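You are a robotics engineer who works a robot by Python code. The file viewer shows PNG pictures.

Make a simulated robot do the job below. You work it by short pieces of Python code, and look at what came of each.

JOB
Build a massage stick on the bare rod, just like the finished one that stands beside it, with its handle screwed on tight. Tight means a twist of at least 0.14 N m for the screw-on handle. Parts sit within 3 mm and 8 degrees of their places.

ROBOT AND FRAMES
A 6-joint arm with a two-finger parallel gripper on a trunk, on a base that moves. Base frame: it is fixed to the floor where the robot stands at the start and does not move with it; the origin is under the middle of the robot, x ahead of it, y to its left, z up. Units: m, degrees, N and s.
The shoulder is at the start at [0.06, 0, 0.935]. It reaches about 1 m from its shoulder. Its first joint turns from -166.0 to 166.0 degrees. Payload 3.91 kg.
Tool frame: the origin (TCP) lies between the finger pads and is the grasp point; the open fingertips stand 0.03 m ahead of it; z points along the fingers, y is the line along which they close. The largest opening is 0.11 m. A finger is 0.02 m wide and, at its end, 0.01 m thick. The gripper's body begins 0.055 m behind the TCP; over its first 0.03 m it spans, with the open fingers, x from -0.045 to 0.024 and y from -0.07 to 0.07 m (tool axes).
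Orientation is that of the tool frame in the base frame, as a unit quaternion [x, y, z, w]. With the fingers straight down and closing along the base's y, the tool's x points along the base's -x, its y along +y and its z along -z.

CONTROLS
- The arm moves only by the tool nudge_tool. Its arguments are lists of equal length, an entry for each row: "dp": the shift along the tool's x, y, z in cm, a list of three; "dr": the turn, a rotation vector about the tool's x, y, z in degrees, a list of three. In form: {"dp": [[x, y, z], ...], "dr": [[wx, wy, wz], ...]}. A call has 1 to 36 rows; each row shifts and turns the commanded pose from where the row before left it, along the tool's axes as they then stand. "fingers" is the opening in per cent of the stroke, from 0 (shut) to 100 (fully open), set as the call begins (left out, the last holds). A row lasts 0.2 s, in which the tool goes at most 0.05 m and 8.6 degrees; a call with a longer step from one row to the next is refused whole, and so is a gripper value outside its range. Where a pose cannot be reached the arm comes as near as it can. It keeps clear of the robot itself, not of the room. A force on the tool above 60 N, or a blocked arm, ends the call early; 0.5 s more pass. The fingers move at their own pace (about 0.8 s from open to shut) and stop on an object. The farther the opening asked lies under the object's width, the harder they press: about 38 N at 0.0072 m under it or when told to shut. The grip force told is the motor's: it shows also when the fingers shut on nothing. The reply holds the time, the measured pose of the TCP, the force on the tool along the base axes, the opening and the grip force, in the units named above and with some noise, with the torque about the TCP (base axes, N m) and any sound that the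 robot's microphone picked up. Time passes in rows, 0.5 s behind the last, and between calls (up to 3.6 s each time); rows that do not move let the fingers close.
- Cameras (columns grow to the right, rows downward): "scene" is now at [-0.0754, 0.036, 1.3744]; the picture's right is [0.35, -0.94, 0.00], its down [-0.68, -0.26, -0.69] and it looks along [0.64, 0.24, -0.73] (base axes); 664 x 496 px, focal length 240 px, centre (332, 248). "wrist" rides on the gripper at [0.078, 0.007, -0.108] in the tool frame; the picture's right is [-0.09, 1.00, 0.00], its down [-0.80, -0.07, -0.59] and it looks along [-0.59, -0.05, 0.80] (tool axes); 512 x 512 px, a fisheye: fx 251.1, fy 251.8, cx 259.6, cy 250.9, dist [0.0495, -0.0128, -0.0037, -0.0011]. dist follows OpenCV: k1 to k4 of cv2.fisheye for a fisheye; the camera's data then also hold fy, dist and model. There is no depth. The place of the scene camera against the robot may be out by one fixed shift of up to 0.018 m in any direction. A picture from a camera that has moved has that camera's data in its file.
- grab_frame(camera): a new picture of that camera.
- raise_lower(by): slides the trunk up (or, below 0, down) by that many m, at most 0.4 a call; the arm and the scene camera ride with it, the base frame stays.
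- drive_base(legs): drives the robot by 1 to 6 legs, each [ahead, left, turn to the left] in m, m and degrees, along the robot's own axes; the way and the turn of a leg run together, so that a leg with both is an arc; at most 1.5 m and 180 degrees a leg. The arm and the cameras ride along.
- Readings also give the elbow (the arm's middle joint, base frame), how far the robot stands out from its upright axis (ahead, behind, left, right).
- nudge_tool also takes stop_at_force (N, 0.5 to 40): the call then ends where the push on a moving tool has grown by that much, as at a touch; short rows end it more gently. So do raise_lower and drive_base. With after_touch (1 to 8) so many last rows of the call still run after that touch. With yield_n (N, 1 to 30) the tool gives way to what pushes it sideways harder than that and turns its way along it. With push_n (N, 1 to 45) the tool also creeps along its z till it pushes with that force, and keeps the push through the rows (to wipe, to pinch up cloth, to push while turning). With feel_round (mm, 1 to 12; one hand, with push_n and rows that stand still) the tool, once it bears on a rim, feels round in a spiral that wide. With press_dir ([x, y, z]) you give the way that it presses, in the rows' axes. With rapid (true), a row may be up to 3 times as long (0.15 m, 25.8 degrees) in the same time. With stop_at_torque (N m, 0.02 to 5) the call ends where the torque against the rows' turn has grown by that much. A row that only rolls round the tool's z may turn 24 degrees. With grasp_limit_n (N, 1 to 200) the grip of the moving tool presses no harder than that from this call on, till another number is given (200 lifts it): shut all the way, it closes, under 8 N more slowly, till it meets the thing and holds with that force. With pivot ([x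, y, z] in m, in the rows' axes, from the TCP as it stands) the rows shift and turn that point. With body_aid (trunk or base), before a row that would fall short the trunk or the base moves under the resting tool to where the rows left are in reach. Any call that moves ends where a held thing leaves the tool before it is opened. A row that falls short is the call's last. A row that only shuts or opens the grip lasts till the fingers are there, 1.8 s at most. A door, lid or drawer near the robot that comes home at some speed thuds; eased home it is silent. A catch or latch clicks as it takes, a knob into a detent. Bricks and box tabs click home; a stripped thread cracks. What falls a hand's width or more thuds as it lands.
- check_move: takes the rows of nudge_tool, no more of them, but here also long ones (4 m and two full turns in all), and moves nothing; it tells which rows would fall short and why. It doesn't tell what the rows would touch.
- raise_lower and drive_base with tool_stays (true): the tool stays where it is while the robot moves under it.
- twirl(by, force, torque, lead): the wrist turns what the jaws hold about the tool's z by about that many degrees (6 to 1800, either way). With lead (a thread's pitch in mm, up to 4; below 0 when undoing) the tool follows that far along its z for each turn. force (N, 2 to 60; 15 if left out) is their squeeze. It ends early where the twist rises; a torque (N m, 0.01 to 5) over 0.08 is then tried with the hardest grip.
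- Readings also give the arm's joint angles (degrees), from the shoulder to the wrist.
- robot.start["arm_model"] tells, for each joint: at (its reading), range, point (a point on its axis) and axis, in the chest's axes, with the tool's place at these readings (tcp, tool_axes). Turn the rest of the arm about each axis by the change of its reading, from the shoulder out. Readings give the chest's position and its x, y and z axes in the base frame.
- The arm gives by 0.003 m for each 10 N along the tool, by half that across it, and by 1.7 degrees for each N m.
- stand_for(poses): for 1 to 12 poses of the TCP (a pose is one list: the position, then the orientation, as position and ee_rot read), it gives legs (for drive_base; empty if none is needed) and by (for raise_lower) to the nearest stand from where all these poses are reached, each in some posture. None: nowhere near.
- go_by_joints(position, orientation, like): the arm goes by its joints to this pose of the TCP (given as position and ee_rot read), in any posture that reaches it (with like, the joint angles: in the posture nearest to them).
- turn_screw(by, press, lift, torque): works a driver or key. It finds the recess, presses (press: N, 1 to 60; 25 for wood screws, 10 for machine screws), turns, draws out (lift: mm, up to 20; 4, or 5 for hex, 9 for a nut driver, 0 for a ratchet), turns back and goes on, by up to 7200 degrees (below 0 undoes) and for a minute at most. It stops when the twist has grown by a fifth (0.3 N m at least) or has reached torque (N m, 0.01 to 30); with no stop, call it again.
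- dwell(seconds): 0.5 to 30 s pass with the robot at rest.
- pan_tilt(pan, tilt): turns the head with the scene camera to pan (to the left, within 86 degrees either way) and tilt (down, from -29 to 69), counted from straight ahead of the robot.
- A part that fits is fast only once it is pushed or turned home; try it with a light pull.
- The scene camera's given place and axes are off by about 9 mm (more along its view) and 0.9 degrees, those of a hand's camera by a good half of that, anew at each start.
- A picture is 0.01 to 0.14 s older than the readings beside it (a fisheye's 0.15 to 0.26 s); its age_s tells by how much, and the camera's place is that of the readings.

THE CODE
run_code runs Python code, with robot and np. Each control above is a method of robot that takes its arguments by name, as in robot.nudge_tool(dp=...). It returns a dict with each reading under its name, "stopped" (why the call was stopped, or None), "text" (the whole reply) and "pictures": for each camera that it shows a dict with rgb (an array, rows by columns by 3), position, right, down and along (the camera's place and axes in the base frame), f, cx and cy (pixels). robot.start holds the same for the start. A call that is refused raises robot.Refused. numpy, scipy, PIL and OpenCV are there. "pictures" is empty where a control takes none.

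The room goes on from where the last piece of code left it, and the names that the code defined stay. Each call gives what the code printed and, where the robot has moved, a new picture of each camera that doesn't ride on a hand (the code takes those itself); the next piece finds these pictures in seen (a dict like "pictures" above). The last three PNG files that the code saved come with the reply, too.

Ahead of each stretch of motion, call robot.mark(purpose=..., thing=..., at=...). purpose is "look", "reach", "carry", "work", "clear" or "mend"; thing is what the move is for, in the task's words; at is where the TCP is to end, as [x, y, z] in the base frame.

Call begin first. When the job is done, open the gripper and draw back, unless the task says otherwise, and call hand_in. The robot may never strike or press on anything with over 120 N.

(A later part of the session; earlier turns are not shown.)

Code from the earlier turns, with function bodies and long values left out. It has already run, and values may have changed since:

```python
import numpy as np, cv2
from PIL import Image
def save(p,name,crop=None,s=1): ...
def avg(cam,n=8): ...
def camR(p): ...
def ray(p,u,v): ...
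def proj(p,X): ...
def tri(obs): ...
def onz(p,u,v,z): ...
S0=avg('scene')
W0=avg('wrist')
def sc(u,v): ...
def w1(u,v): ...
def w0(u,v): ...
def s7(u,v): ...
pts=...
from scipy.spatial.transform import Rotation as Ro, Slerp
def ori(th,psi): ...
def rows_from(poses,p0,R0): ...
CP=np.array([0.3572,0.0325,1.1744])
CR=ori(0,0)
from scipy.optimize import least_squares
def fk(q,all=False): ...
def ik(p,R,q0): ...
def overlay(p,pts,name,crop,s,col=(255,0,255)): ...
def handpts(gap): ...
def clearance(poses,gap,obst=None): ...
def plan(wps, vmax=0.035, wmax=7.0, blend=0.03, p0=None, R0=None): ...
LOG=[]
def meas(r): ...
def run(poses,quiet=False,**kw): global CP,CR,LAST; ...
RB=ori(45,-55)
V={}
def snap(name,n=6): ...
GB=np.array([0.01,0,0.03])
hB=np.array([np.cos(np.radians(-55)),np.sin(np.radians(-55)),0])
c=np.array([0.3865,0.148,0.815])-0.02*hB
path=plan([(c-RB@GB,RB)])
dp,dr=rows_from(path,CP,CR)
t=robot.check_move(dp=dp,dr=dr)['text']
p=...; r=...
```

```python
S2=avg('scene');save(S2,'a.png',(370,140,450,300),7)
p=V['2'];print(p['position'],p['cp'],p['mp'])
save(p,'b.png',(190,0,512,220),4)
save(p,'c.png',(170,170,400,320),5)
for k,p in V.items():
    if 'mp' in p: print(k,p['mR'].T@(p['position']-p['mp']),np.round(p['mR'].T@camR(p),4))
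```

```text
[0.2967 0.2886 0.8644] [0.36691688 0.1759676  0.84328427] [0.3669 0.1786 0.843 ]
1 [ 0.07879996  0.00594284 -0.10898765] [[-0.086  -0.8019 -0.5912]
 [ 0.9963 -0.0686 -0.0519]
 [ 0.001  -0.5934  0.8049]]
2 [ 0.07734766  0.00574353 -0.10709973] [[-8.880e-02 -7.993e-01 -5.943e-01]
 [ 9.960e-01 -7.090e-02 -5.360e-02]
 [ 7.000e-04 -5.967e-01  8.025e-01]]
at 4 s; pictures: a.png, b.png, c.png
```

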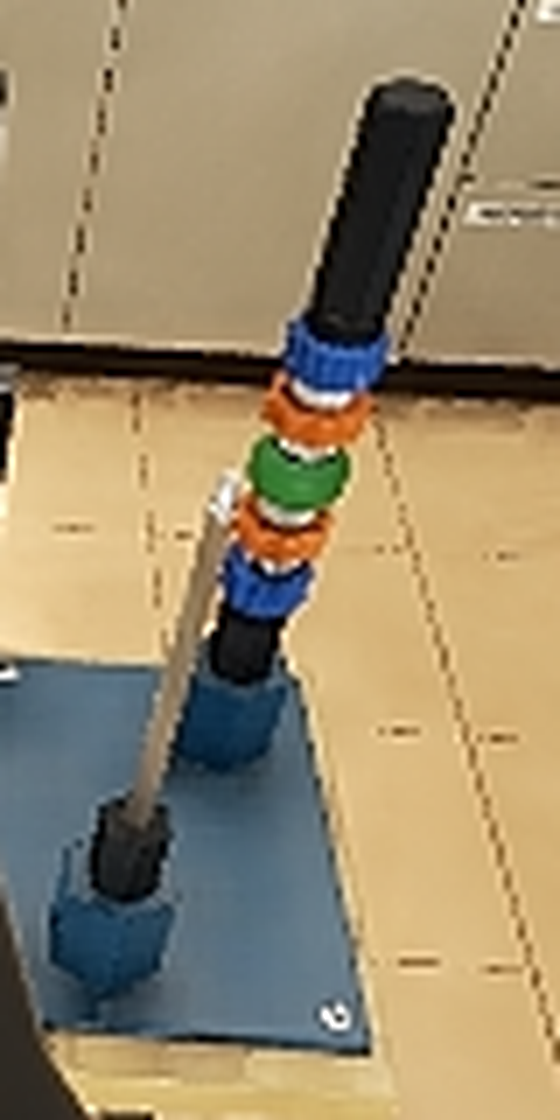

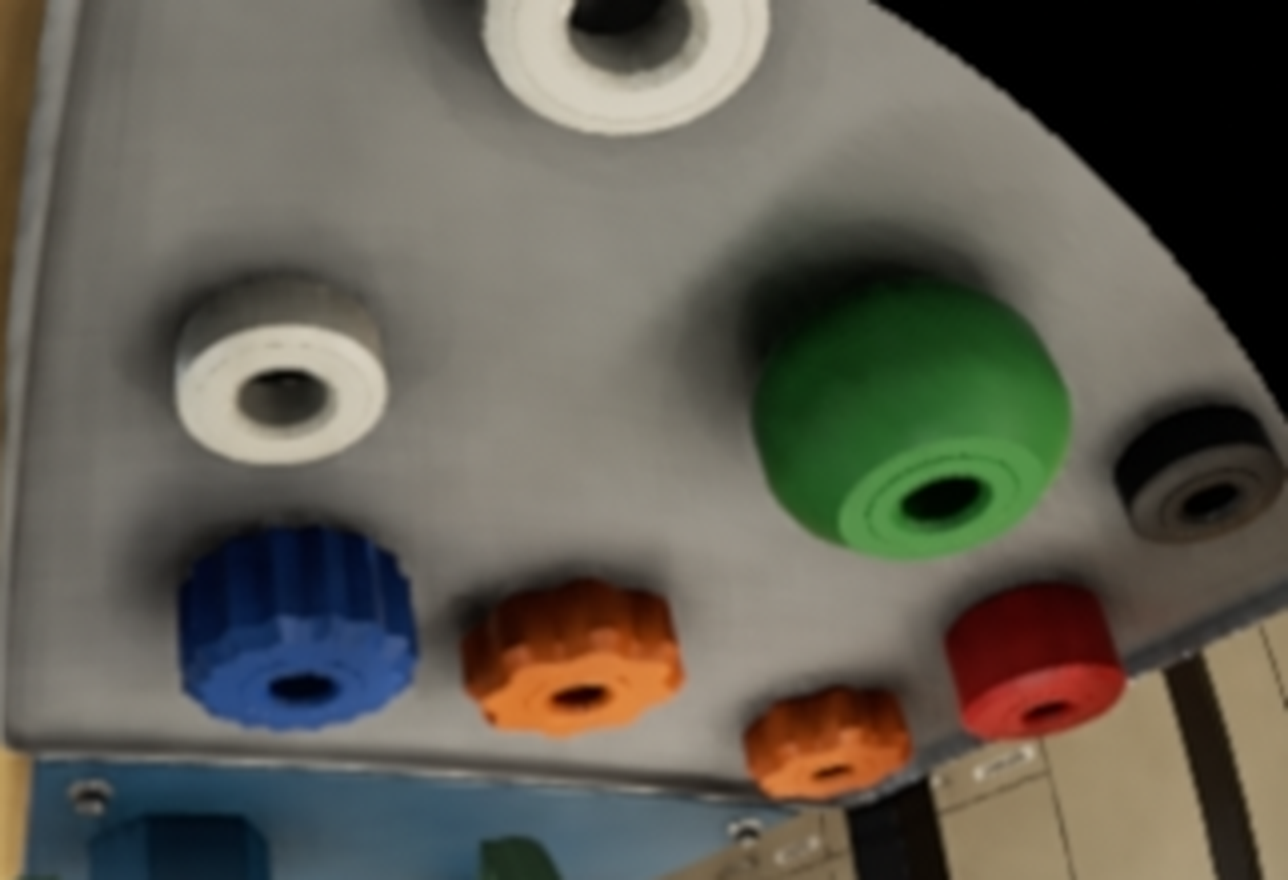

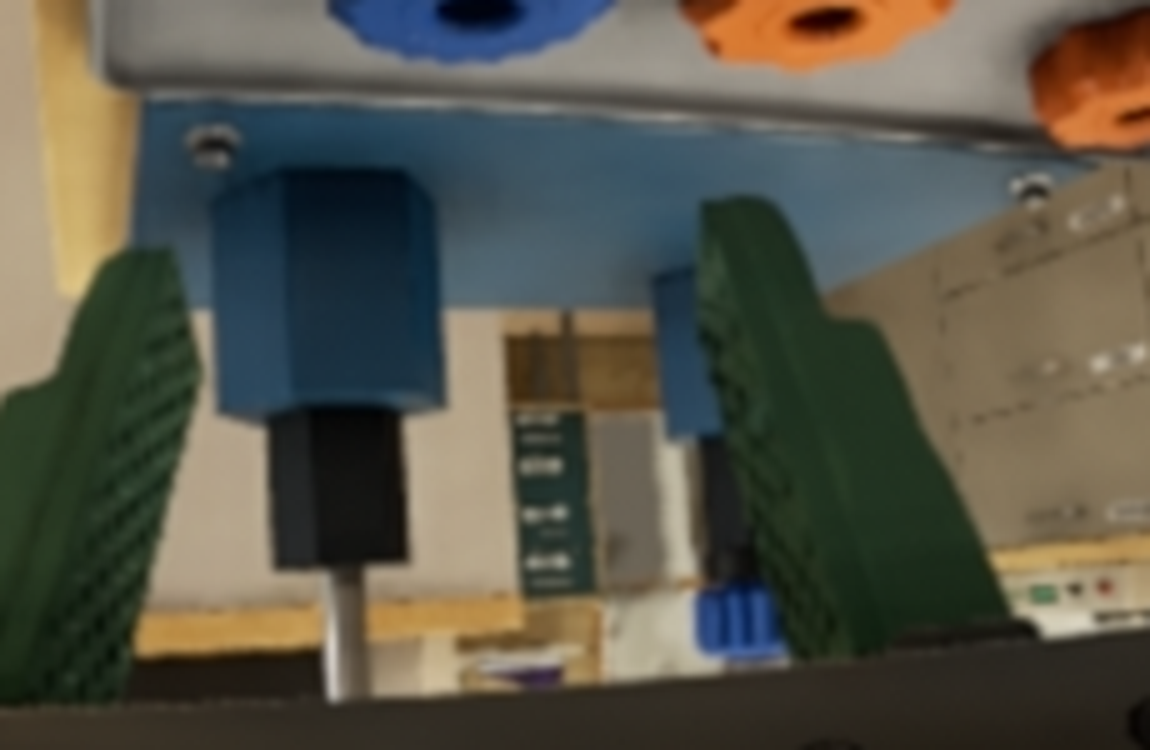

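```python
def saveg(p,name,crop,s,g=0.5,flip=False):
    a=np.clip(np.asarray(p['rgb'],float)/255,0,1)**g*255
    im=Image.fromarray(a.astype(np.uint8)).crop(crop);im=im.resize((int(im.width*s),int(im.height*s)),Image.BICUBIC)
    if flip: im=im.rotate(180)
    im.save(name)
p=snap('2',30)
saveg(p,'a.png',(290,215,345,310),10,0.45)
saveg(V['1'],'b.png',(235,200,295,315),9,0.45)
S2=avg('scene',20);saveg(S2,'c.png',(390,145,445,260),9,0.5)
```

```text
at 4 s; pictures: a.png, b.png, c.png
```

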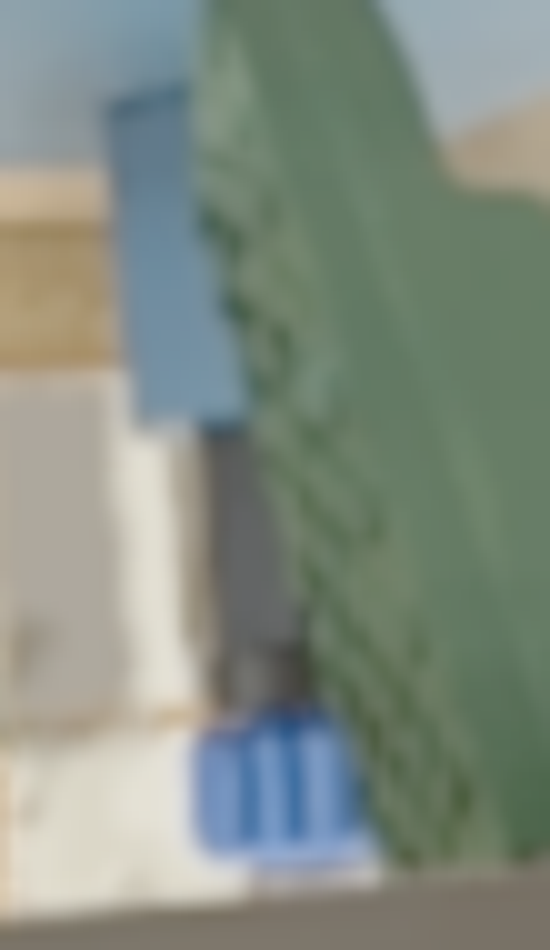

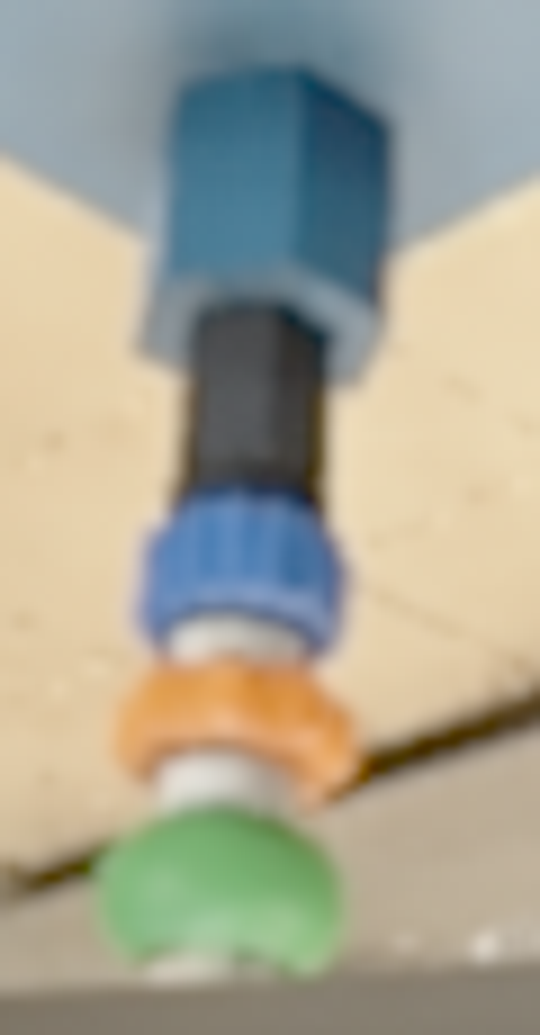

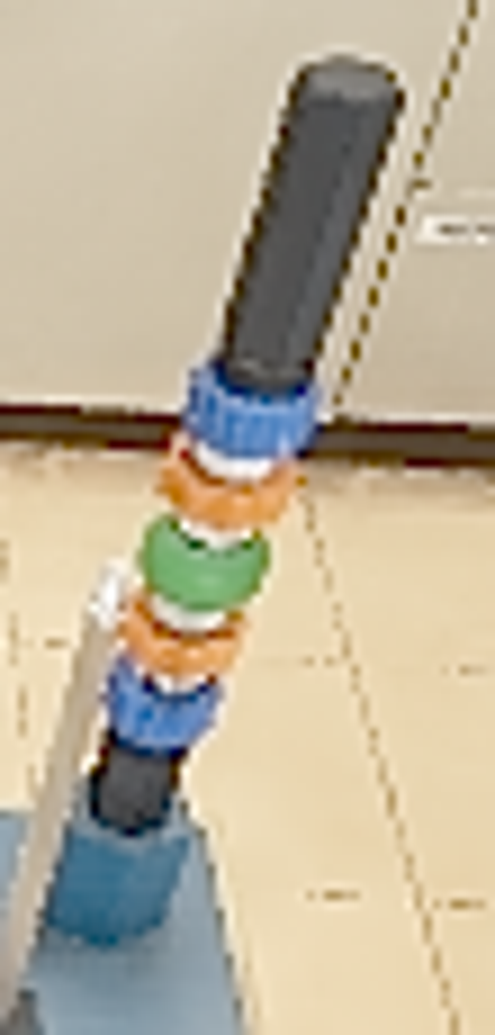

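```python
for i in range(5):
    q=robot.grab_frame(camera='wrist')['pictures']['wrist'];print(q['position'],q['right'],q['along'],q['age_s'])
for k,p in V.items():
    R=p.get('cR',p.get('tR'));c=p.get('cp',p.get('tp'))
    print(k,np.round(R.T@(p['position']-c),4),np.round(R.T@camR(p),4).tolist())
print(LOG[-1]['text'])
```

```text
[0.2967 0.2886 0.8644] [0.8518 0.5199 0.0647] [ 0.5234 -0.8389 -0.15  ] 0.22
[0.2967 0.2886 0.8644] [0.8518 0.5199 0.0647] [ 0.5234 -0.8389 -0.15  ] 0.22
[0.2967 0.2886 0.8644] [0.8518 0.5199 0.0647] [ 0.5234 -0.8389 -0.15  ] 0.22
[0.2967 0.2886 0.8644] [0.8518 0.5199 0.0647] [ 0.5234 -0.8389 -0.15  ] 0.22
[0.2967 0.2886 0.8644] [0.8518 0.5199 0.0647] [ 0.5234 -0.8389 -0.15  ] 0.22
0 [ 0.0797  0.0073 -0.1077] [[-0.0874, -0.7999, -0.5937], [0.9962, -0.0703, -0.052], [-0.0002, -0.596, 0.803]]
1 [ 0.0798  0.0063 -0.109 ] [[-0.0805, -0.8016, -0.5924], [0.9968, -0.0632, -0.0499], [0.0025, -0.5945, 0.8041]]
2 [ 0.0788  0.0071 -0.1086] [[-0.09, -0.8008, -0.5921], [0.9959, -0.0732, -0.0524], [-0.0014, -0.5944, 0.8042]]
time_s: 4.4
position: [0.3669, 0.1786, 0.843]
ee_rot: [0.427, 0.82, -0.175, 0.339]
ft_force: [-0.2, -0.5, -0.3]
moment: [0.02, 0.0, -0.01]
finger_gap: 0.0638
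grip_force: 0.1
joint angles: [-59.6, 35.9, 0.0, 118.2, -48.4, 59.4, 152.7]
elbow: [0.1692, 0.1826, 1.314]
joints allow a turn about the tool's z of: [20.0, -320.0]
trunk travel left (down, up): [-0.35, 0.19]
robot x, y, heading: [-0.0019, -0.0013, 0.1]
stands out: [0.418, 0.28, 0.355, 0.28]
chest position: [-0.0002, 0.0002, 0.9351]
chest axes: [[1.0, 0.0, -0.0002], [0.0, 1.0, -0.0011], [0.0002, 0.0011, 1.0]]
head pan, tilt: [20.8, 46.6]
at 4 s; pictures: none, as the robot has not moved
```

```python
from scipy import ndimage as ndi
def b1(u,v): return (240+u/4-.5,v/4-.5)
def a1(u,v): return (160+u/5-.5,100+v/5-.5)
def b2(u,v): return (190+u/4-.5,v/4-.5)
def c2(u,v): return (170+u/5-.5,170+v/5-.5)
OB={'0':{k:v[1] for k,v in pts.items()},
'1':{'blueA':b1(118,417),'orA':b1(315,509),'orB':b1(423,688),'redA':b1(571,631),'green':b1(550,373),'redB':b1(808,270),'blueB':b1(1036,398),'wA':b1(296,217),'wB':b1(494,131),'wD':b1(821,526),'kA':b1(675,481),'scr1':a1(332,129),'scr2':a1(807,501),'scr3':a1(90,403),'htop':b1(1010,573)},
'2':{'blueA':b2(302,688),'orA':b2(580,696),'orB':b2(830,771),'redA':b2(1047,712),'green':b2(946,500),'wA':b2(284,399),'kA':b2(1211,498),'scr1':c2(214,148),'scr2':c2(1033,191)}}
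OB['0']['scr3']=(433/2-.5,331/2-.5)
def hole_centre(p,uv,rad):
    # weighted centroid of the dark hole against the face around it
    g=np.asarray(p['rgb'],float).max(2);s=8;n=int(rad*2.2*s)
    u,v=uv
    for it in range(3):
        yy,xx=np.mgrid[-n:n+1,-n:n+1]/s
        a=ndi.map_coordinates(g,[v+yy,u+xx],order=3,mode='nearest')
        c=a[np.hypot(xx,yy)<rad*.35].mean()
        ring=np.percentile(a[(np.hypot(xx,yy)>rad*1.2)&(np.hypot(xx,yy)<rad*1.7)],60)
        m=a<(c+ring)/2;l,_=ndi.label(m);m=l==l[n,n]
        if m.sum()>3.14*(rad*s*1.5)**2 or not m[n,n] or l[n,n]==0: return None
        u+=xx[m].mean();v+=yy[m].mean()
    return (u,v)
rads={'0':2.8,'1':4.3,'2':8}
for vn in OB:
    for k in OB[vn]:
        if k.startswith('scr') or k in('htop','rodtop') or (k[0]=='w' and vn=='2'): continue
        rr=rads[vn]*(0.55 if (vn=='2' and k in('orB','redA')) else 0.75 if (vn=='1' and k in('orB','blueB','wD','redA')) else 1)
        h=hole_centre(V[vn],OB[vn][k],rr)
        print(vn,k,None if h is None else np.round(np.array(h)-OB[vn][k],2),end='; ')
        if h is not None and np.linalg.norm(np.array(h)-OB[vn][k])<0.6: OB[vn][k]=h
    print()
def corr(p,x):
    q=dict(p);R=camR(p);q['position']=p['position']+R@x[:3];R=R@Ro.from_rotvec(x[3:6]).as_matrix()
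    q['right'],q['down'],q['along']=R.T;return q
def ba(OB,fix=None):
    keys=[k for k in sorted(set(sum([list(o) for o in OB.values()],[]))) if sum(k in o for o in OB.values())>=2]
    X0=np.array([tri([(V[v],OB[v][k]) for v in OB if k in OB[v]])[0] for k in keys])
    def f(x):
        res=[]
        for v in OB:
            q=corr(V[v],x)
            for i,k in enumerate(keys):
                if k in OB[v]: res+=list((proj(q,x[6+3*i:9+3*i])-OB[v][k])*(0.5 if k.startswith('scr') or k=='htop' else 1))
        return np.r_[np.array(res)/0.25,x[:3]/0.004,x[3:6]/0.008]
    s=least_squares(f,np.r_[np.zeros(6),X0.ravel()],x_scale=0.001,loss='soft_l1')
    cov=np.linalg.inv(s.jac.T@s.jac)
    print('rms px',np.sqrt(np.mean(s.fun[:-6]**2))*.25,'max',np.abs(s.fun[:-6]).max()*.25,'dt mm',np.round(s.x[:3]*1000,2),'dr deg',np.round(np.degrees(s.x[3:6]),2),'sd',np.round(np.sqrt(np.diag(cov))[:6]*1000,2))
    return s.x[:6],{k:s.x[6+3*i:9+3*i] for i,k in enumerate(keys)}
HE,L=ba(OB)
for k in L: print(k,np.round(L[k],4))
```

```text
0 blueA [0.13 0.15]; 0 orA [0.1  0.31]; 0 orB [0.24 0.34]; 0 redA [0.12 0.46]; 0 green [0.15 0.15]; 0 redB [0.19 0.29]; 0 blueB [0.29 0.39]; 0 wA [0.17 0.15]; 0 wB [0.2  0.18]; 0 wC [0.27 0.14]; 0 wD [0.39 0.01]; 0 kA [0.76 0.98]; 0 kB [0.71 0.7 ]; 
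1 blueA [0.03 0.43]; 1 orA [0.03 0.13]; 1 orB [0.12 0.31]; 1 redA [0.31 0.5 ]; 1 green [0.09 0.28]; 1 redB [-0.1   0.41]; 1 blueB [0.16 0.6 ]; 1 wA [0.05 0.43]; 1 wB [0.24 0.33]; 1 wD [0.28 0.13]; 1 kA [0.79 1.27]; 
2 blueA [0.31 0.1 ]; 2 orA [0.17 0.2 ]; 2 orB [0.7  0.37]; 2 redA [ 0.02 -0.  ]; 2 green [-0.4   0.16]; 2 kA [-0.23  1.05]; 
rms px 1.5145280027843655 max 11.416830542355825 dt mm [-4.98  3.58  0.35] dr deg [ 0.97  0.49 -0.07] sd [3.98 4.04 2.83 3.2  2.68 3.5 ]
blueA [0.3836 0.1419 0.779 ]
blueB [0.464  0.4294 0.7904]
green [0.4107 0.258  0.7963]
htop [0.4798 0.3771 0.8504]
kA [0.4695 0.2914 0.781 ]
orA [0.4334 0.1765 0.7846]
orB [0.5206 0.1842 0.784 ]
redA [0.5101 0.2422 0.7917]
redB [0.4034 0.3439 0.7917]
scr1 [0.3796 0.0692 0.7746]
scr2 [0.5726 0.1267 0.7742]
scr3 [ 0.4197 -0.0648  0.7713]
wA [0.3469 0.2097 0.7797]
wB [0.3435 0.2688 0.7811]
wD [0.5052 0.3439 0.7791]
at 4 s; pictures: none, as the robot has not moved
```

```python
for v in OB:
    q=corr(V[v],HE);print(v,{k:np.round(proj(q,L[k])-OB[v][k],1).tolist() for k in OB[v] if k in L})
```

```text
0 {'blueA': [0.0, 3.1], 'orA': [-0.1, -0.1], 'orB': [-0.2, -0.3], 'redA': [0.0, -0.5], 'green': [-0.0, 0.0], 'redB': [-0.0, -0.0], 'blueB': [-0.1, -0.0], 'wA': [-0.1, 0.0], 'wB': [-0.0, -0.0], 'wD': [0.1, 0.1], 'kA': [0.5, -0.1], 'htop': [0.2, 0.1], 'scr1': [0.2, -0.2], 'scr2': [0.4, -0.0], 'scr3': [0.0, 0.1]}
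1 {'blueA': [6.1, 0.1], 'orA': [-0.1, -0.0], 'orB': [-0.4, 0.0], 'redA': [-0.3, 0.2], 'green': [0.0, -0.0], 'redB': [0.0, 0.0], 'blueB': [0.1, 0.0], 'wA': [0.0, -0.1], 'wB': [0.0, 0.0], 'wD': [-0.1, -0.0], 'kA': [0.2, 0.2], 'scr1': [-0.4, 0.1], 'scr2': [-0.2, 0.2], 'scr3': [-0.1, -0.1], 'htop': [-0.1, -0.0]}
2 {'blueA': [-11.4, -0.0], 'orA': [0.1, 0.0], 'orB': [0.9, 0.0], 'redA': [0.1, -0.0], 'green': [-0.0, 0.0], 'wA': [0.0, 0.0], 'kA': [-0.2, -0.0], 'scr1': [0.2, -0.1], 'scr2': [-0.1, -0.1]}
at 4 s; pictures: none, as the robot has not moved
```

```python
print(tri([(corr(V[v],HE),OB[v]['blueA']) for v in OB]), [OB[v]['blueA'] for v in OB])
for a,b in (('0','1'),('0','2'),('1','2')):
    print(a,b,tri([(corr(V[v],HE),OB[v]['blueA']) for v in (a,b)]))
```

```text
(array([0.38249005, 0.14151359, 0.77939958]), [array([-0.1,  2.6]), array([ 5.3, -0.3]), array([-12.9,   0.4])]) [(np.float64(315.7991742900526), np.float64(138.32027970272895)), (np.float64(269.02564114805574), np.float64(104.17566173142663)), (np.float64(265.3061024306682), np.float64(171.60277965086968))]
0 1 (array([0.37478165, 0.13904859, 0.79209334]), [array([0., 0.]), array([-0., -0.])])
0 2 (array([0.3835313 , 0.1452498 , 0.77898965]), [array([1.7, 3. ]), array([-9.2, -2. ])])
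1 2 (array([0.38854624, 0.13735821, 0.77450993]), [array([4.9, 3.2]), array([-9.3, -1.4])])
at 4 s; pictures: none, as the robot has not moved
```

```python
OB2={v:dict(OB[v]) for v in OB};del OB2['2']['blueA']
HE,L=ba(OB2)
for k in L: print(k,np.round(L[k],4))
q=corr(V['2'],HE);print(proj(q,L['blueA']),OB['2']['blueA'],onz(q,*OB['2']['blueA'],L['blueA'][2]))
def circ(c,r,n=36): a=np.linspace(0,2*np.pi,n,endpoint=False);return np.array(c)+r*np.c_[np.cos(a),np.sin(a),0*a]
overlay(q,np.vstack([circ(L['blueA'],.018),circ(L['blueA'],.005,12),circ(L['wA'],.0125),circ(L['orA'],.019),circ(L['green'],.012)]),'a.png',(190,50,480,220),4)
```

```text
rms px 0.15515769110490904 max 0.7184183401835753 dt mm [-5.09  2.5  -0.43] dr deg [0.95 0.51 0.04] sd [3.75 3.7  2.67 3.12 2.59 3.46]
blueA [0.374  0.1398 0.7913]
blueB [0.4638 0.4306 0.7898]
green [0.4101 0.2588 0.7956]
htop [0.4796 0.3781 0.8499]
kA [0.4691 0.2923 0.7804]
orA [0.4329 0.1773 0.7839]
orB [0.5202 0.1849 0.7834]
redA [0.5098 0.243  0.7911]
redB [0.4029 0.3448 0.7914]
scr1 [0.3791 0.0699 0.7735]
scr2 [0.5722 0.1274 0.7735]
scr3 [ 0.4189 -0.0644  0.77  ]
wA [0.3464 0.2107 0.7789]
wB [0.3428 0.2696 0.7808]
wD [0.5049 0.3449 0.7786]
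[241.9605669 187.2440227] (np.float64(265.3061024306682), np.float64(171.60277965086968)) [0.37627484 0.16724125 0.79134977]
at 4 s; pictures: a.png
```

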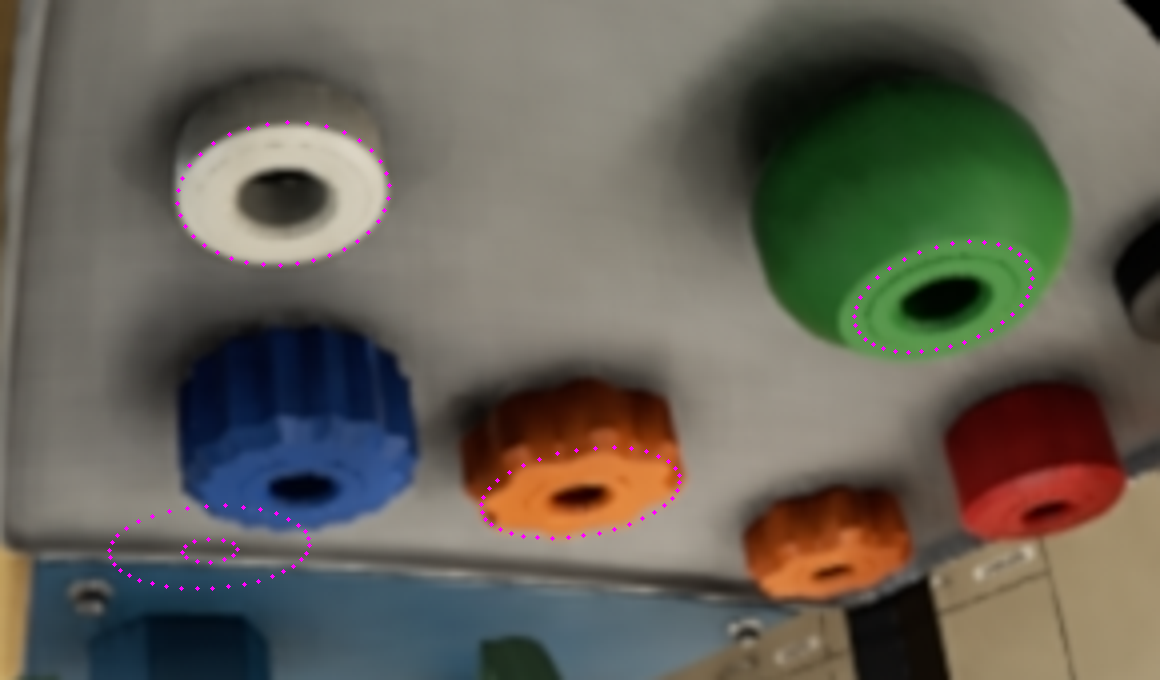

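```python
def tile(items,name,g=0.7):
    ims=[]
    for p,crop,s in items:
        a=np.clip(np.asarray(p['rgb'],float)/255,0,1)**g*255
        im=Image.fromarray(a.astype(np.uint8)).crop(crop);ims.append(np.array(im.resize((int(im.width*s),int(im.height*s)),Image.BICUBIC)))
    Image.fromarray(np.hstack(ims)).save(name)
tile([(V['0'],(140,210,190,270),10),(V['0'],(335,195,385,255),10)],'a.png')
tile([(V['1'],(170,210,220,270),10),(V['1'],(300,195,350,255),10)],'b.png')
saveg(V['1'],'c.png',(60,280,470,512),2.5,0.5)
```

```text
at 4 s; pictures: a.png, b.png, c.png
```

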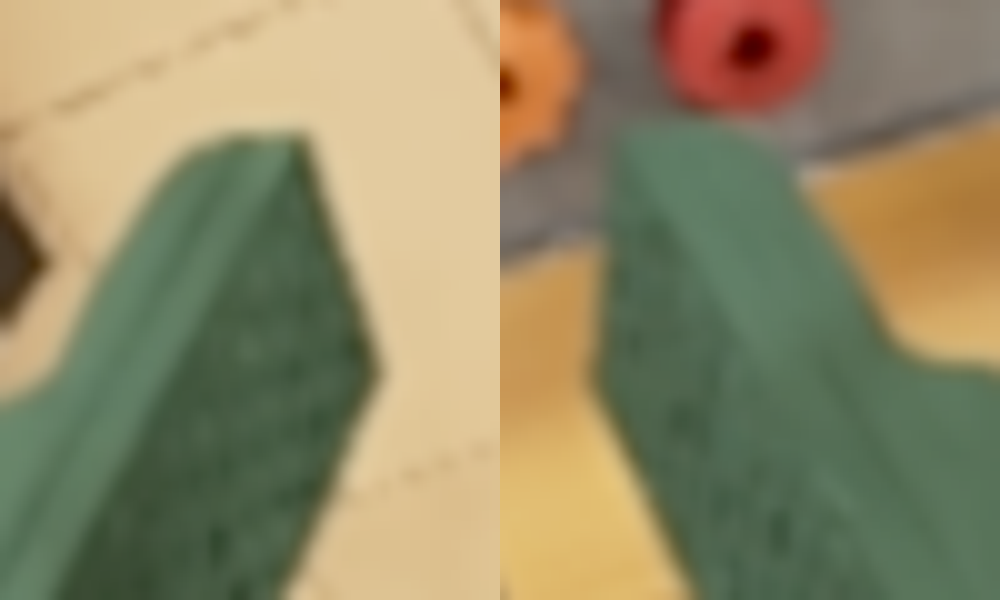

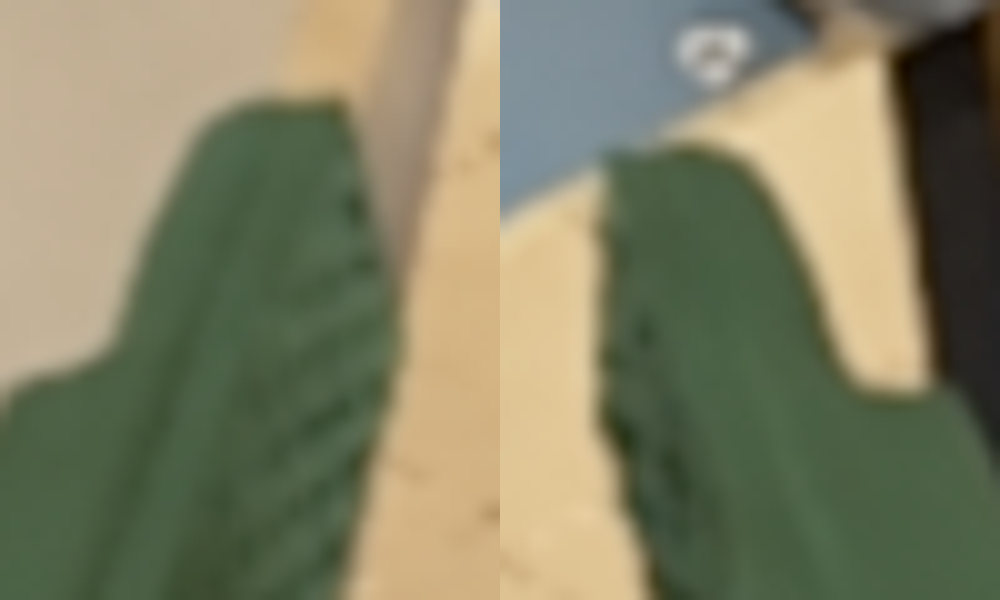

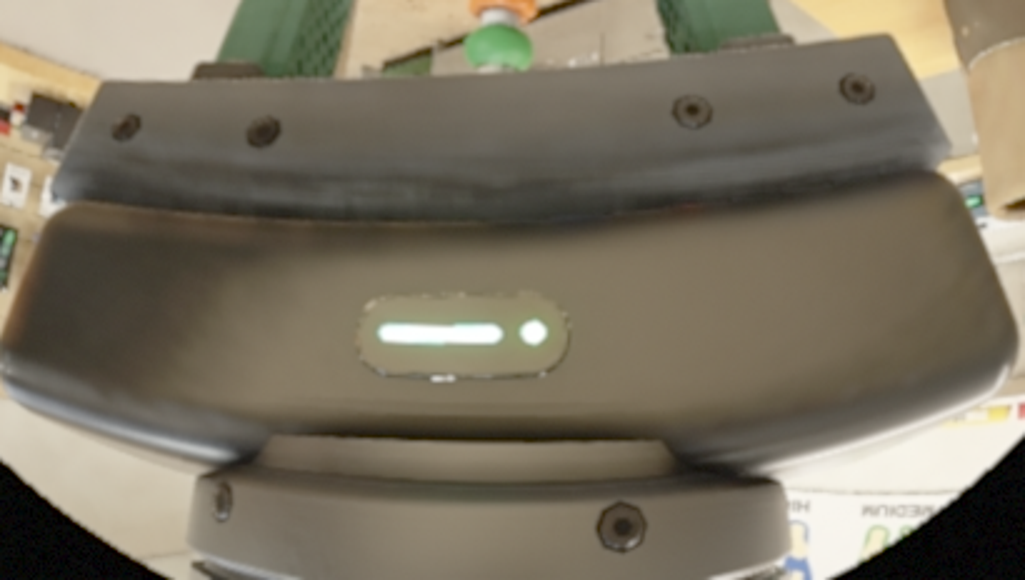

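```python
tn=np.array([0.078,0.0068,-0.108])
Rn=np.array([[-0.0872,0.9962,0],[-0.8008,-0.0701,-0.5948],[-0.5925,-0.0518,0.8039]]).T
u_,s_,vt_=np.linalg.svd(Rn);Rn=u_@vt_
TC=dict(W0);TC['position']=tn;TC['right'],TC['down'],TC['along']=Rn.T
def toolpose(p):
    R=camR(p)@Rn.T;return p['position']-R@tn,R
def t10(x0,y0,u,v): return (x0+u/10-.5,y0+v/10-.5)
FO=[(0.1101,-1,1,t10(140,210,305,130)),(0.1101,-1,-1,t10(140,210,384,375)),(0.1101,1,1,t10(335,195,115,122)),(0.1101,1,-1,t10(335,195,88,382)),
    (0.0638,-1,1,t10(170,210,345,97)),(0.0638,-1,-1,t10(170,210,405,348)),(0.0638,1,1,t10(300,195,103,150)),(0.0638,1,-1,t10(300,195,98,415))]
def c25(u,v): return (60+u/2.5-.5,280+v/2.5-.5)
SC=[(c25(126,126),c25(857,88)),(c25(264,131),c25(692,110))]
def ba2(OB,verbose=True):
    keys=[k for k in sorted(set(sum([list(o) for o in OB.values()],[]))) if sum(k in o for o in OB.values())>=2]
    X0=np.array([tri([(V[v],OB[v][k]) for v in OB if k in OB[v]])[0] for k in keys]);n=len(keys)
    def f(x):
        res=[]
        for v in OB:
            q=corr(V[v],x)
            for i,k in enumerate(keys):
                if k in OB[v]: res+=list((proj(q,x[6+3*i:9+3*i])-OB[v][k])*(0.5 if k.startswith('scr') or k=='htop' else 1))
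        e=x[6+3*n:];q=corr(TC,x);fr=[]
        for g,sy,sx,uv in FO: fr+=list(proj(q,[sx*(0.01+e[0]),sy*(g/2+e[1]),0.03+e[2]])-uv)
        for j,(a,b) in enumerate(SC):
            fr+=list(proj(q,[e[3],-e[5+j],e[4]])-a)+list(proj(q,[e[3],e[5+j],e[4]])-b)
        f.res=np.array(res);f.fr=np.array(fr)
        return np.r_[f.res/0.2,f.fr/0.35,e[0]/0.0005,e[1]/0.0005,e[2]/0.0007,(e[3]-0.02)/0.01,x[:3]/0.004,x[3:6]/0.008]
    s=least_squares(f,np.r_[np.zeros(6),X0.ravel(),0,0,0,0.02,-0.062,0.055,0.035],x_scale=0.001);f(s.x)
    cov=np.linalg.inv(s.jac.T@s.jac)
    print('rms',np.sqrt(np.mean(f.res**2)),np.abs(f.res).max(),'fingers',np.round(f.fr,1),'\ndt mm',np.round(s.x[:3]*1000,2),'dr deg',np.round(np.degrees(s.x[3:6]),2),'sd',np.round(np.sqrt(np.diag(cov))[:6]*1000,2),'extra',np.round(s.x[6+3*n:]*1000,1))
    return s.x[:6],{k:s.x[6+3*i:9+3*i] for i,k in enumerate(keys)}
HE,L=ba2(OB2)
for k in L: print(k,np.round(L[k],4))
for v in V:
    tp,tR=toolpose(V[v]);print(v,np.round(tp,4),V[v].get('mp'),V[v].get('cp'))
print('kB',onz(corr(V['0'],HE),*OB['0']['kB'],L['wA'][2]),'wC',onz(corr(V['0'],HE),*OB['0']['wC'],L['wA'][2]))
```

```text
rms 0.23174774278752613 0.6518818820377987 fingers [-0.1 -0.1 -0.1 -0.3  0.1  0.5  0.2  0.6  0.1 -0.6  0.3 -0.4 -0.1 -0.
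  0.  -0.1 -0.2  0.6 -0.2 -0.6  0.1  0.3  0.1 -0.2] 
dt mm [ 0.98 -2.55 -1.23] dr deg [0.29 0.01 0.45] sd [0.21 0.48 0.68 1.02 1.1  0.96] extra [ -0.4   0.8  -1.4  26.3 -67.9  43.   23.5]
blueA [0.377  0.1437 0.7878]
blueB [0.4709 0.4353 0.7848]
green [0.4136 0.2622 0.7935]
htop [0.4854 0.3825 0.8458]
kA [0.4733 0.2946 0.7785]
orA [0.4361 0.1807 0.7821]
orB [0.5233 0.1871 0.7823]
redA [0.5136 0.2453 0.7896]
redB [0.4083 0.3491 0.7869]
scr1 [0.3818 0.0738 0.7715]
scr2 [0.5753 0.129  0.7731]
scr3 [ 0.4201 -0.0618  0.7679]
wA [0.3504 0.215  0.7764]
wB [0.347  0.274  0.7767]
wD [0.5111 0.3482 0.7749]
0 [0.3557 0.033  1.1742] None None
1 [0.3601 0.1557 1.0002] [0.3616 0.1559 0.9997] [0.362 0.155 1.   ]
2 [0.3665 0.1769 0.8431] [0.3669 0.1786 0.843 ] [0.36691688 0.1759676  0.84328427]
kB [0.37033077 0.40354902 0.77644246] wC [0.3121079  0.35923671 0.77644246]
at 4 s; pictures: none, as the robot has not moved
```

```python
save(S0,'a.png',(100,200,300,300),6)
q=corr(V['0'],HE)
pp=[]
for psi in(-55,-35):
    R=ori(45,psi);tcp=np.array([0.370,0.4035,0.768])-R@GB;H=tcp+handpts(0.045)@R.T
    print(psi,tcp,clearance([(tcp,R)],0.045),'cam',tcp+R@tn)
    low=H[H[:,2]<0.82].copy();low[:,2]=0.768;pp.append(low)
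overlay(q,pp[0],'b.png',(340,40,512,220),5)
```

```text
-55 [0.3618884  0.41508456 0.79628427] {'rod': np.float64(0.337), 'sock': np.float64(0.313), 'model': np.float64(0.338), 'handle': np.float64(0.076)} cam [0.2920208  0.52672128 0.81749747]
-35 [0.35841544 0.4116116  0.79628427] {'rod': np.float64(0.33), 'sock': np.float64(0.306), 'model': np.float64(0.328), 'handle': np.float64(0.084)} cam [0.25457936 0.49261967 0.81749747]
at 4 s; pictures: a.png, b.png
```

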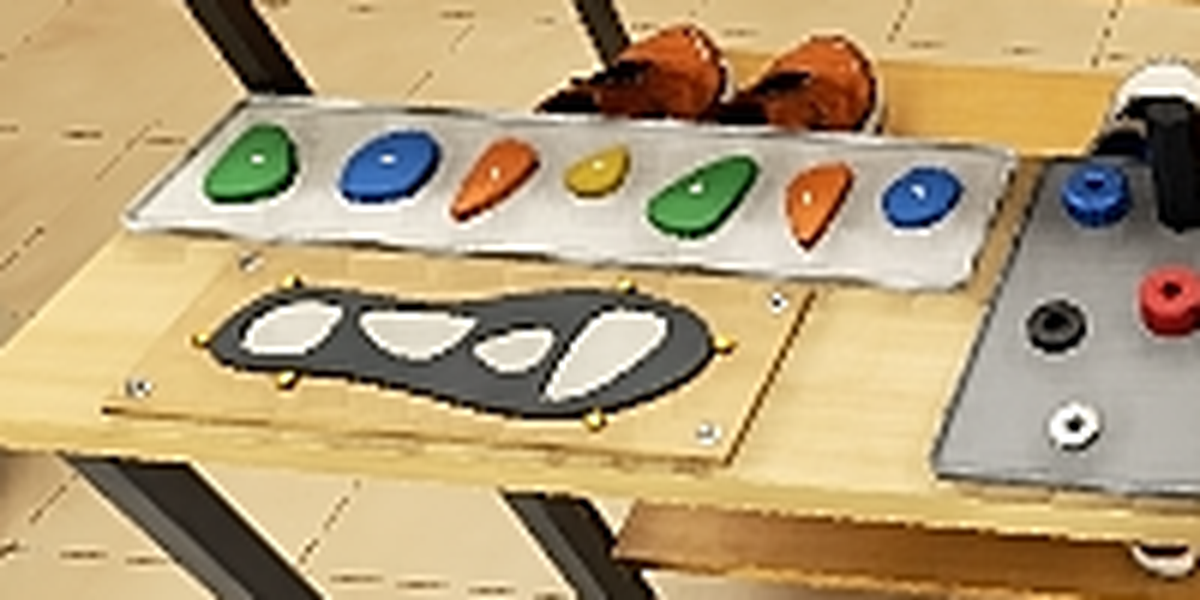

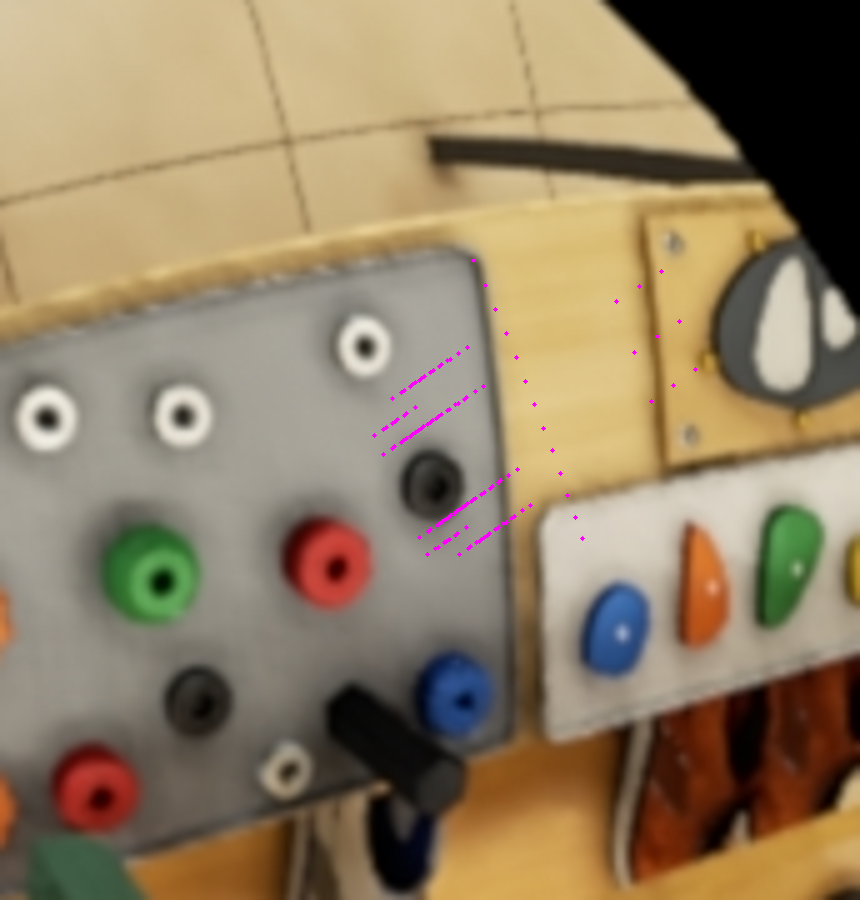

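```python
def hv(psi): return np.array([np.cos(np.radians(psi)),np.sin(np.radians(psi)),0])
OBST={'rod':(0.43,0.04,0.76,1.03,0.006),'sock':(0.43,0.04,0.76,0.86,0.03),'model':(0.55,0.07,0.76,1.13,0.03),'handle':(0.4854,0.3825,0.76,0.848,0.016),
      'green':(0.4136,0.2622,0.76,0.795,0.02),'redB':(0.4083,0.3491,0.76,0.79,0.018),'blueB':(0.4709,0.4353,0.76,0.79,0.018)}
def go(wps,check=True,gap=None,vmax=0.035,blend=0.03,**kw):
    path=plan(wps,vmax=vmax,blend=blend)
    if check:
        print(len(path),{k:float(v) for k,v in clearance(path,gap or LAST['finger_gap']).items() if v<0.06})
        dp,dr=rows_from(path,CP,CR);t=robot.check_move(dp=dp,dr=dr)['text']
        if 'every row' not in t: print(t);raise RuntimeError('short')
    return run(path,**kw)
RK=ori(45,-35)
kB=np.array([0.370,0.4035,0.7765])
robot.mark(purpose='reach',thing='first black spacer',at=(np.array([0.370,0.4035,0.768])-RK@GB).tolist())
r=go([(np.array([0.362,0.35,0.825])-RK@GB,RK),(np.array([0.370,0.4035,0.803])-0.008*hv(-35)-RK@GB,RK)],fingers=40)
p=snap('3',10);save(p,'w0.png',None,2);print(r['joint angles'],toolpose(p)[0],CP)
```

```text
10 {'green': 0.023, 'redB': 0.033}
t 7.4 pos [0.3518 0.4153 0.8327] err mm [-0.1 -0.9  1.4] rot err [-0.03  0.16  0.2 ] F [-0.2, 0.7, 0.2] M [-0.04, 0.01, 0.02] gap 0.0435 0.0 stopped None
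[-75.7, 49.2, 0.0, 90.3, -45.5, 67.8, 138.8] [0.35081352 0.41554693 0.83122709] [0.35186222 0.41620021 0.83128427]
at 7 s; pictures: scene, w0.png
```

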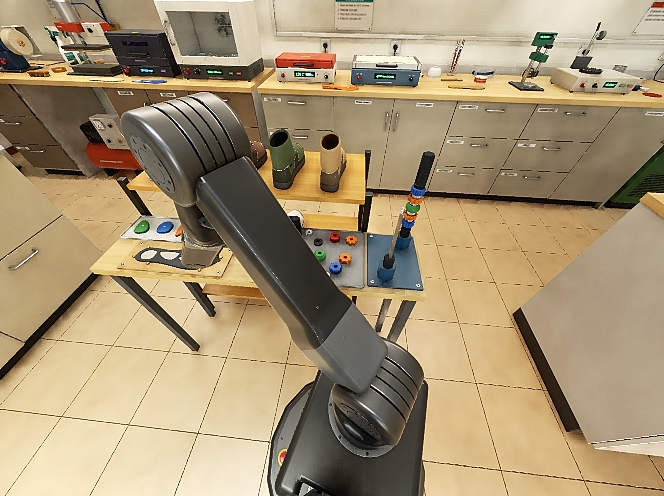

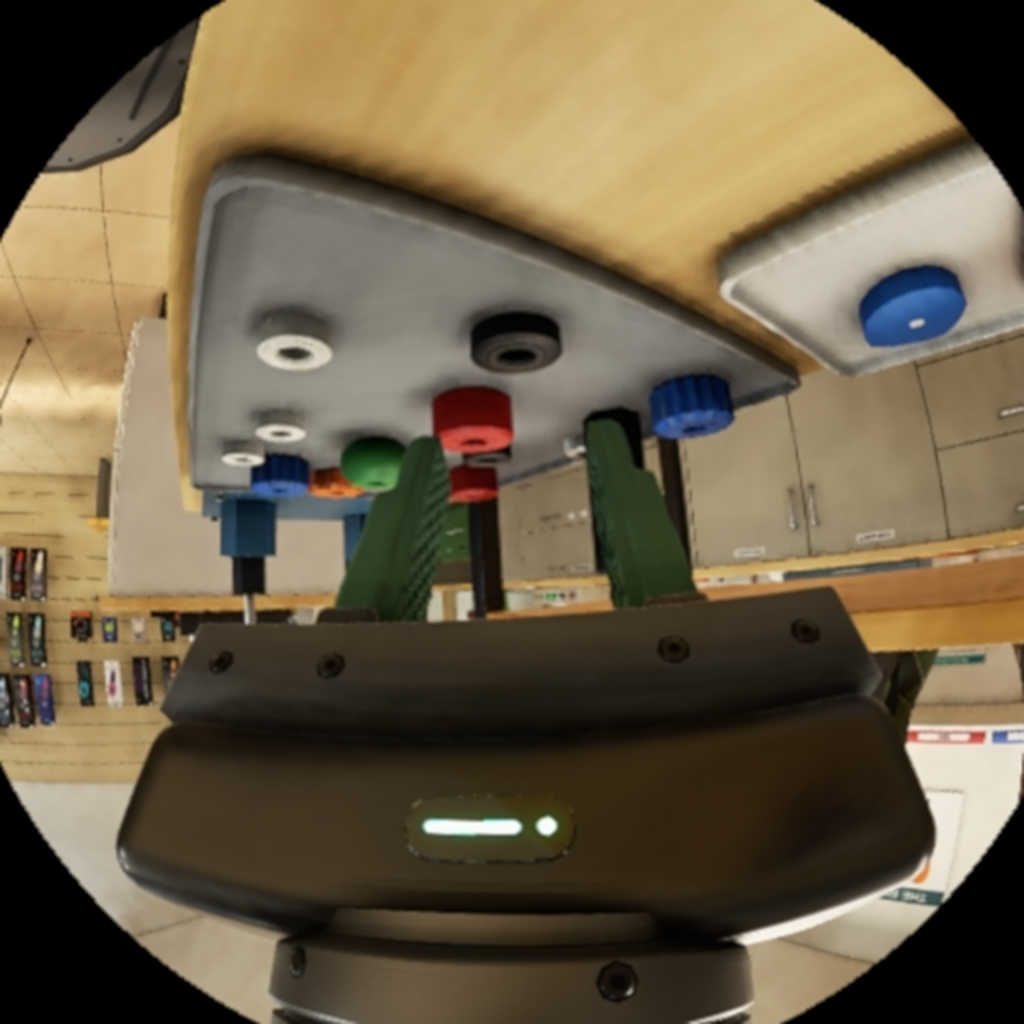

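```python
saveg(V['3'],'a.png',(100,140,280,260),6,0.6)
saveg(V['3'],'b.png',(225,145,380,235),7,0.5)
```

```text
at 7 s; pictures: a.png, b.png
```

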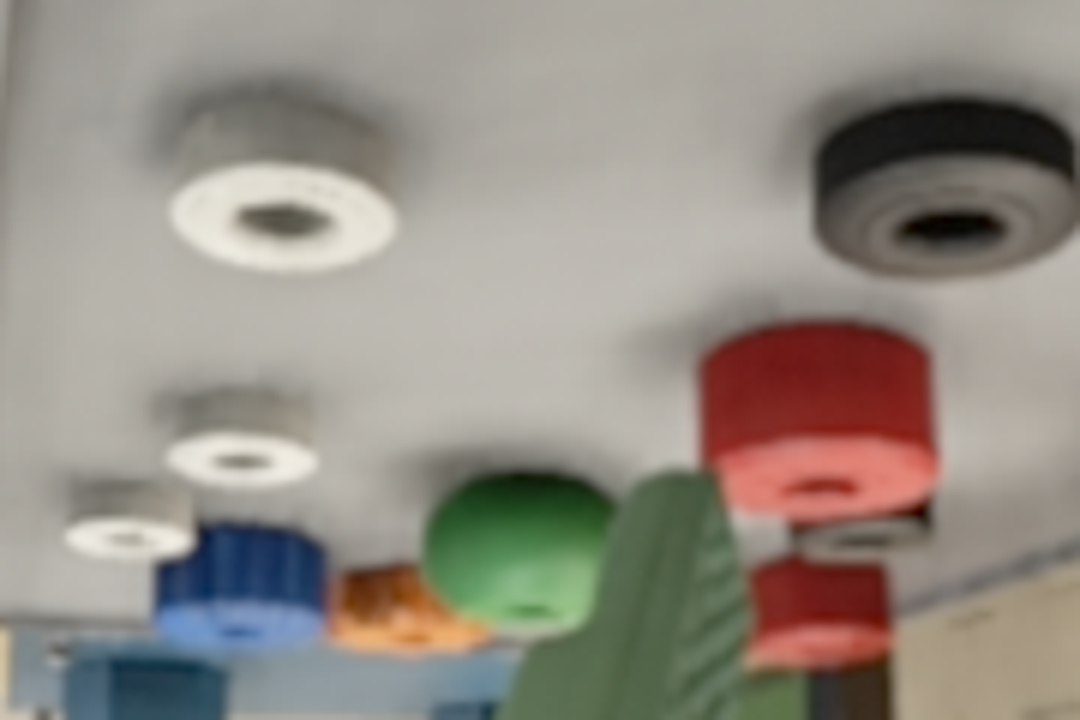

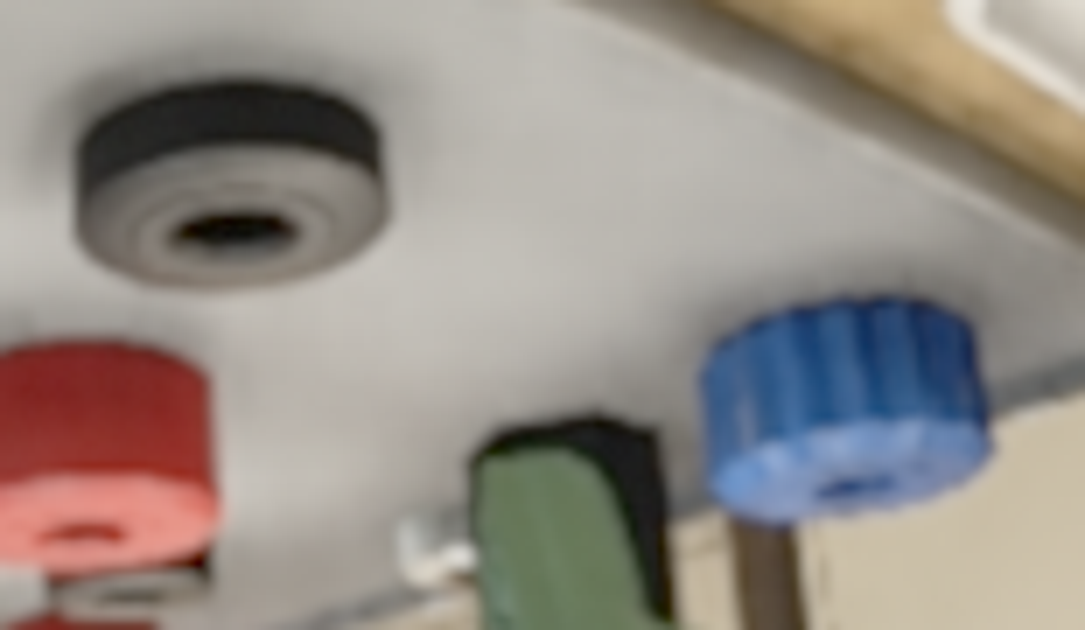

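```python
def a3(u,v): return (100+u/6-.5,140+v/6-.5)
def b3(u,v): return (225+u/7-.5,145+v/7-.5)
OB2['3']={'wC':a3(284,219),'wB':a3(242,461),'wA':a3(129,539),'blueA2':a3(240,633),'green':a3(529,610),'redB':a3(822,488),'kB':b3(235,231),'blueB':b3(853,486),'kA':a3(862,541),'scr1':a3(58,656)}
OB2['2']['blueA2']=OB['2']['blueA']
OB2['0']['kB']=(OB['0']['kB'][0]+.2,OB['0']['kB'][1]+.2);OB2['0']['kA']=(OB['0']['kA'][0]+.2,OB['0']['kA'][1]+.2)
SAME=[['wA','wB','wC','wD'],['kA','kB'],['scr1','scr2','scr3'],['orA','orB'],['redA','redB'],['blueA','blueA2','blueB']]
def shift(p,d):
    q=dict(p);tp,tR=toolpose(p);dR=Ro.from_rotvec(d[3:]).as_matrix();c=tp-tR[:,2]*0.1
    q['position']=c+dR@(p['position']-c)+d[:3];q['right'],q['down'],q['along']=(dR@camR(p)).T;return q
def ba3(OB,sp=0.0005,sr=0.0015):
    keys=[k for k in sorted(set(sum([list(o) for o in OB.values()],[]))) if sum(k in o for o in OB.values())>=2]
    vs=list(OB);X0=np.array([tri([(V[v],OB[v][k]) for v in OB if k in OB[v]])[0] for k in keys]);n=len(keys)
    def f(x):
        res=[];X=x[6:6+3*n].reshape(-1,3);D=x[13+3*n:].reshape(-1,6)
        for j,v in enumerate(vs):
            q=corr(shift(V[v],D[j]),x);ii=[i for i,k in enumerate(keys) if k in OB[v]]
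            w=np.array([0.5 if keys[i].startswith('scr') or keys[i]=='htop' else 1 for i in ii])[:,None]
            res+=list(((proj(q,X[ii])-np.array([OB[v][keys[i]] for i in ii]))*w).ravel())
        e=x[6+3*n:];q=corr(TC,x);fr=[]
        for g,sy,sx,uv in FO: fr+=list(proj(q,[sx*(0.01+e[0]),sy*(g/2+e[1]),0.03+e[2]])-uv)
        for j,(a,b) in enumerate(SC): fr+=list(proj(q,[e[3],-e[5+j],e[4]])-a)+list(proj(q,[e[3],e[5+j],e[4]])-b)
        zz=[]
        for g in SAME:
            z=X[[keys.index(k) for k in g if k in keys],2];zz+=list(z-z.mean())
        f.res=np.array(res);f.fr=np.array(fr)
        return np.r_[f.res/0.2,f.fr/0.35,np.array(zz)/0.0001,e[0]/0.0005,e[1]/0.0005,e[2]/0.0007,(e[3]-0.02)/0.01,x[:3]/0.004,x[3:6]/0.008,D[:,:3].ravel()/sp,D[:,3:].ravel()/sr]
    s=least_squares(f,np.r_[np.zeros(6),X0.ravel(),0,0,0,0.02,-0.062,0.055,0.035,np.zeros(6*len(vs))],x_scale=0.001);f(s.x)
    cov=np.linalg.inv(s.jac.T@s.jac);D=s.x[13+3*n:].reshape(-1,6)
    print('rms',np.sqrt(np.mean(f.res**2)),np.abs(f.res).max(),'fingers',np.sqrt(np.mean(f.fr**2)),'\ndt mm',np.round(s.x[:3]*1000,2),'dr deg',np.round(np.degrees(s.x[3:6]),2),'sd',np.round(np.sqrt(np.diag(cov))[:6]*1000,2),'extra',np.round(s.x[6+3*n:13+3*n]*1000,1))
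    for j,v in enumerate(vs): print(v,np.round(D[j,:3]*1000,1),np.round(np.degrees(D[j,3:]),2))
    return s.x[:6],{k:s.x[6+3*i:9+3*i] for i,k in enumerate(keys)},dict(zip(vs,D))
HE,L,DV=ba3(OB2)
for k in L: print(k,np.round(L[k],4))
def cam(v): return corr(shift(V[v],DV[v]) if v in DV else V[v],HE)
```

```text
rms 0.660744675186697 4.784778562143174 fingers 0.5347254961128735 
dt mm [ 2.73 -5.49  1.3 ] dr deg [-0.32 -0.53  0.1 ] sd [0.3  0.48 0.87 1.53 1.75 0.94] extra [ -0.4   0.5   0.4  19.1 -59.4  49.   26.8]
0 [-0.1  0.2 -0.1] [ 0.08  0.2  -0.06]
1 [ 0.   0.1 -0.1] [-0.08 -0.07 -0.1 ]
2 [ 0.5 -0.8 -0.1] [-0.47  0.14  0.53]
3 [-0.4  0.4  0.3] [-0.28  0.38 -0.41]
blueA [0.3804 0.1393 0.7823]
blueA2 [0.391  0.1576 0.7819]
blueB [0.472  0.4265 0.7827]
green [0.4159 0.2584 0.79  ]
htop [0.4863 0.377  0.843 ]
kA [0.4771 0.2906 0.7732]
kB [0.3733 0.4002 0.773 ]
orA [0.4385 0.1767 0.7801]
orB [0.5258 0.1829 0.78  ]
redA [0.5172 0.2412 0.7854]
redB [0.4099 0.3434 0.7853]
scr1 [0.3828 0.0706 0.7728]
scr2 [0.5768 0.1249 0.7727]
scr3 [ 0.4199 -0.0635  0.7727]
wA [0.3525 0.211  0.7741]
wB [0.3491 0.2695 0.7739]
wC [0.3137 0.3551 0.7737]
wD [0.5116 0.3418 0.7739]
at 7 s; pictures: none, as the robot has not moved
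```

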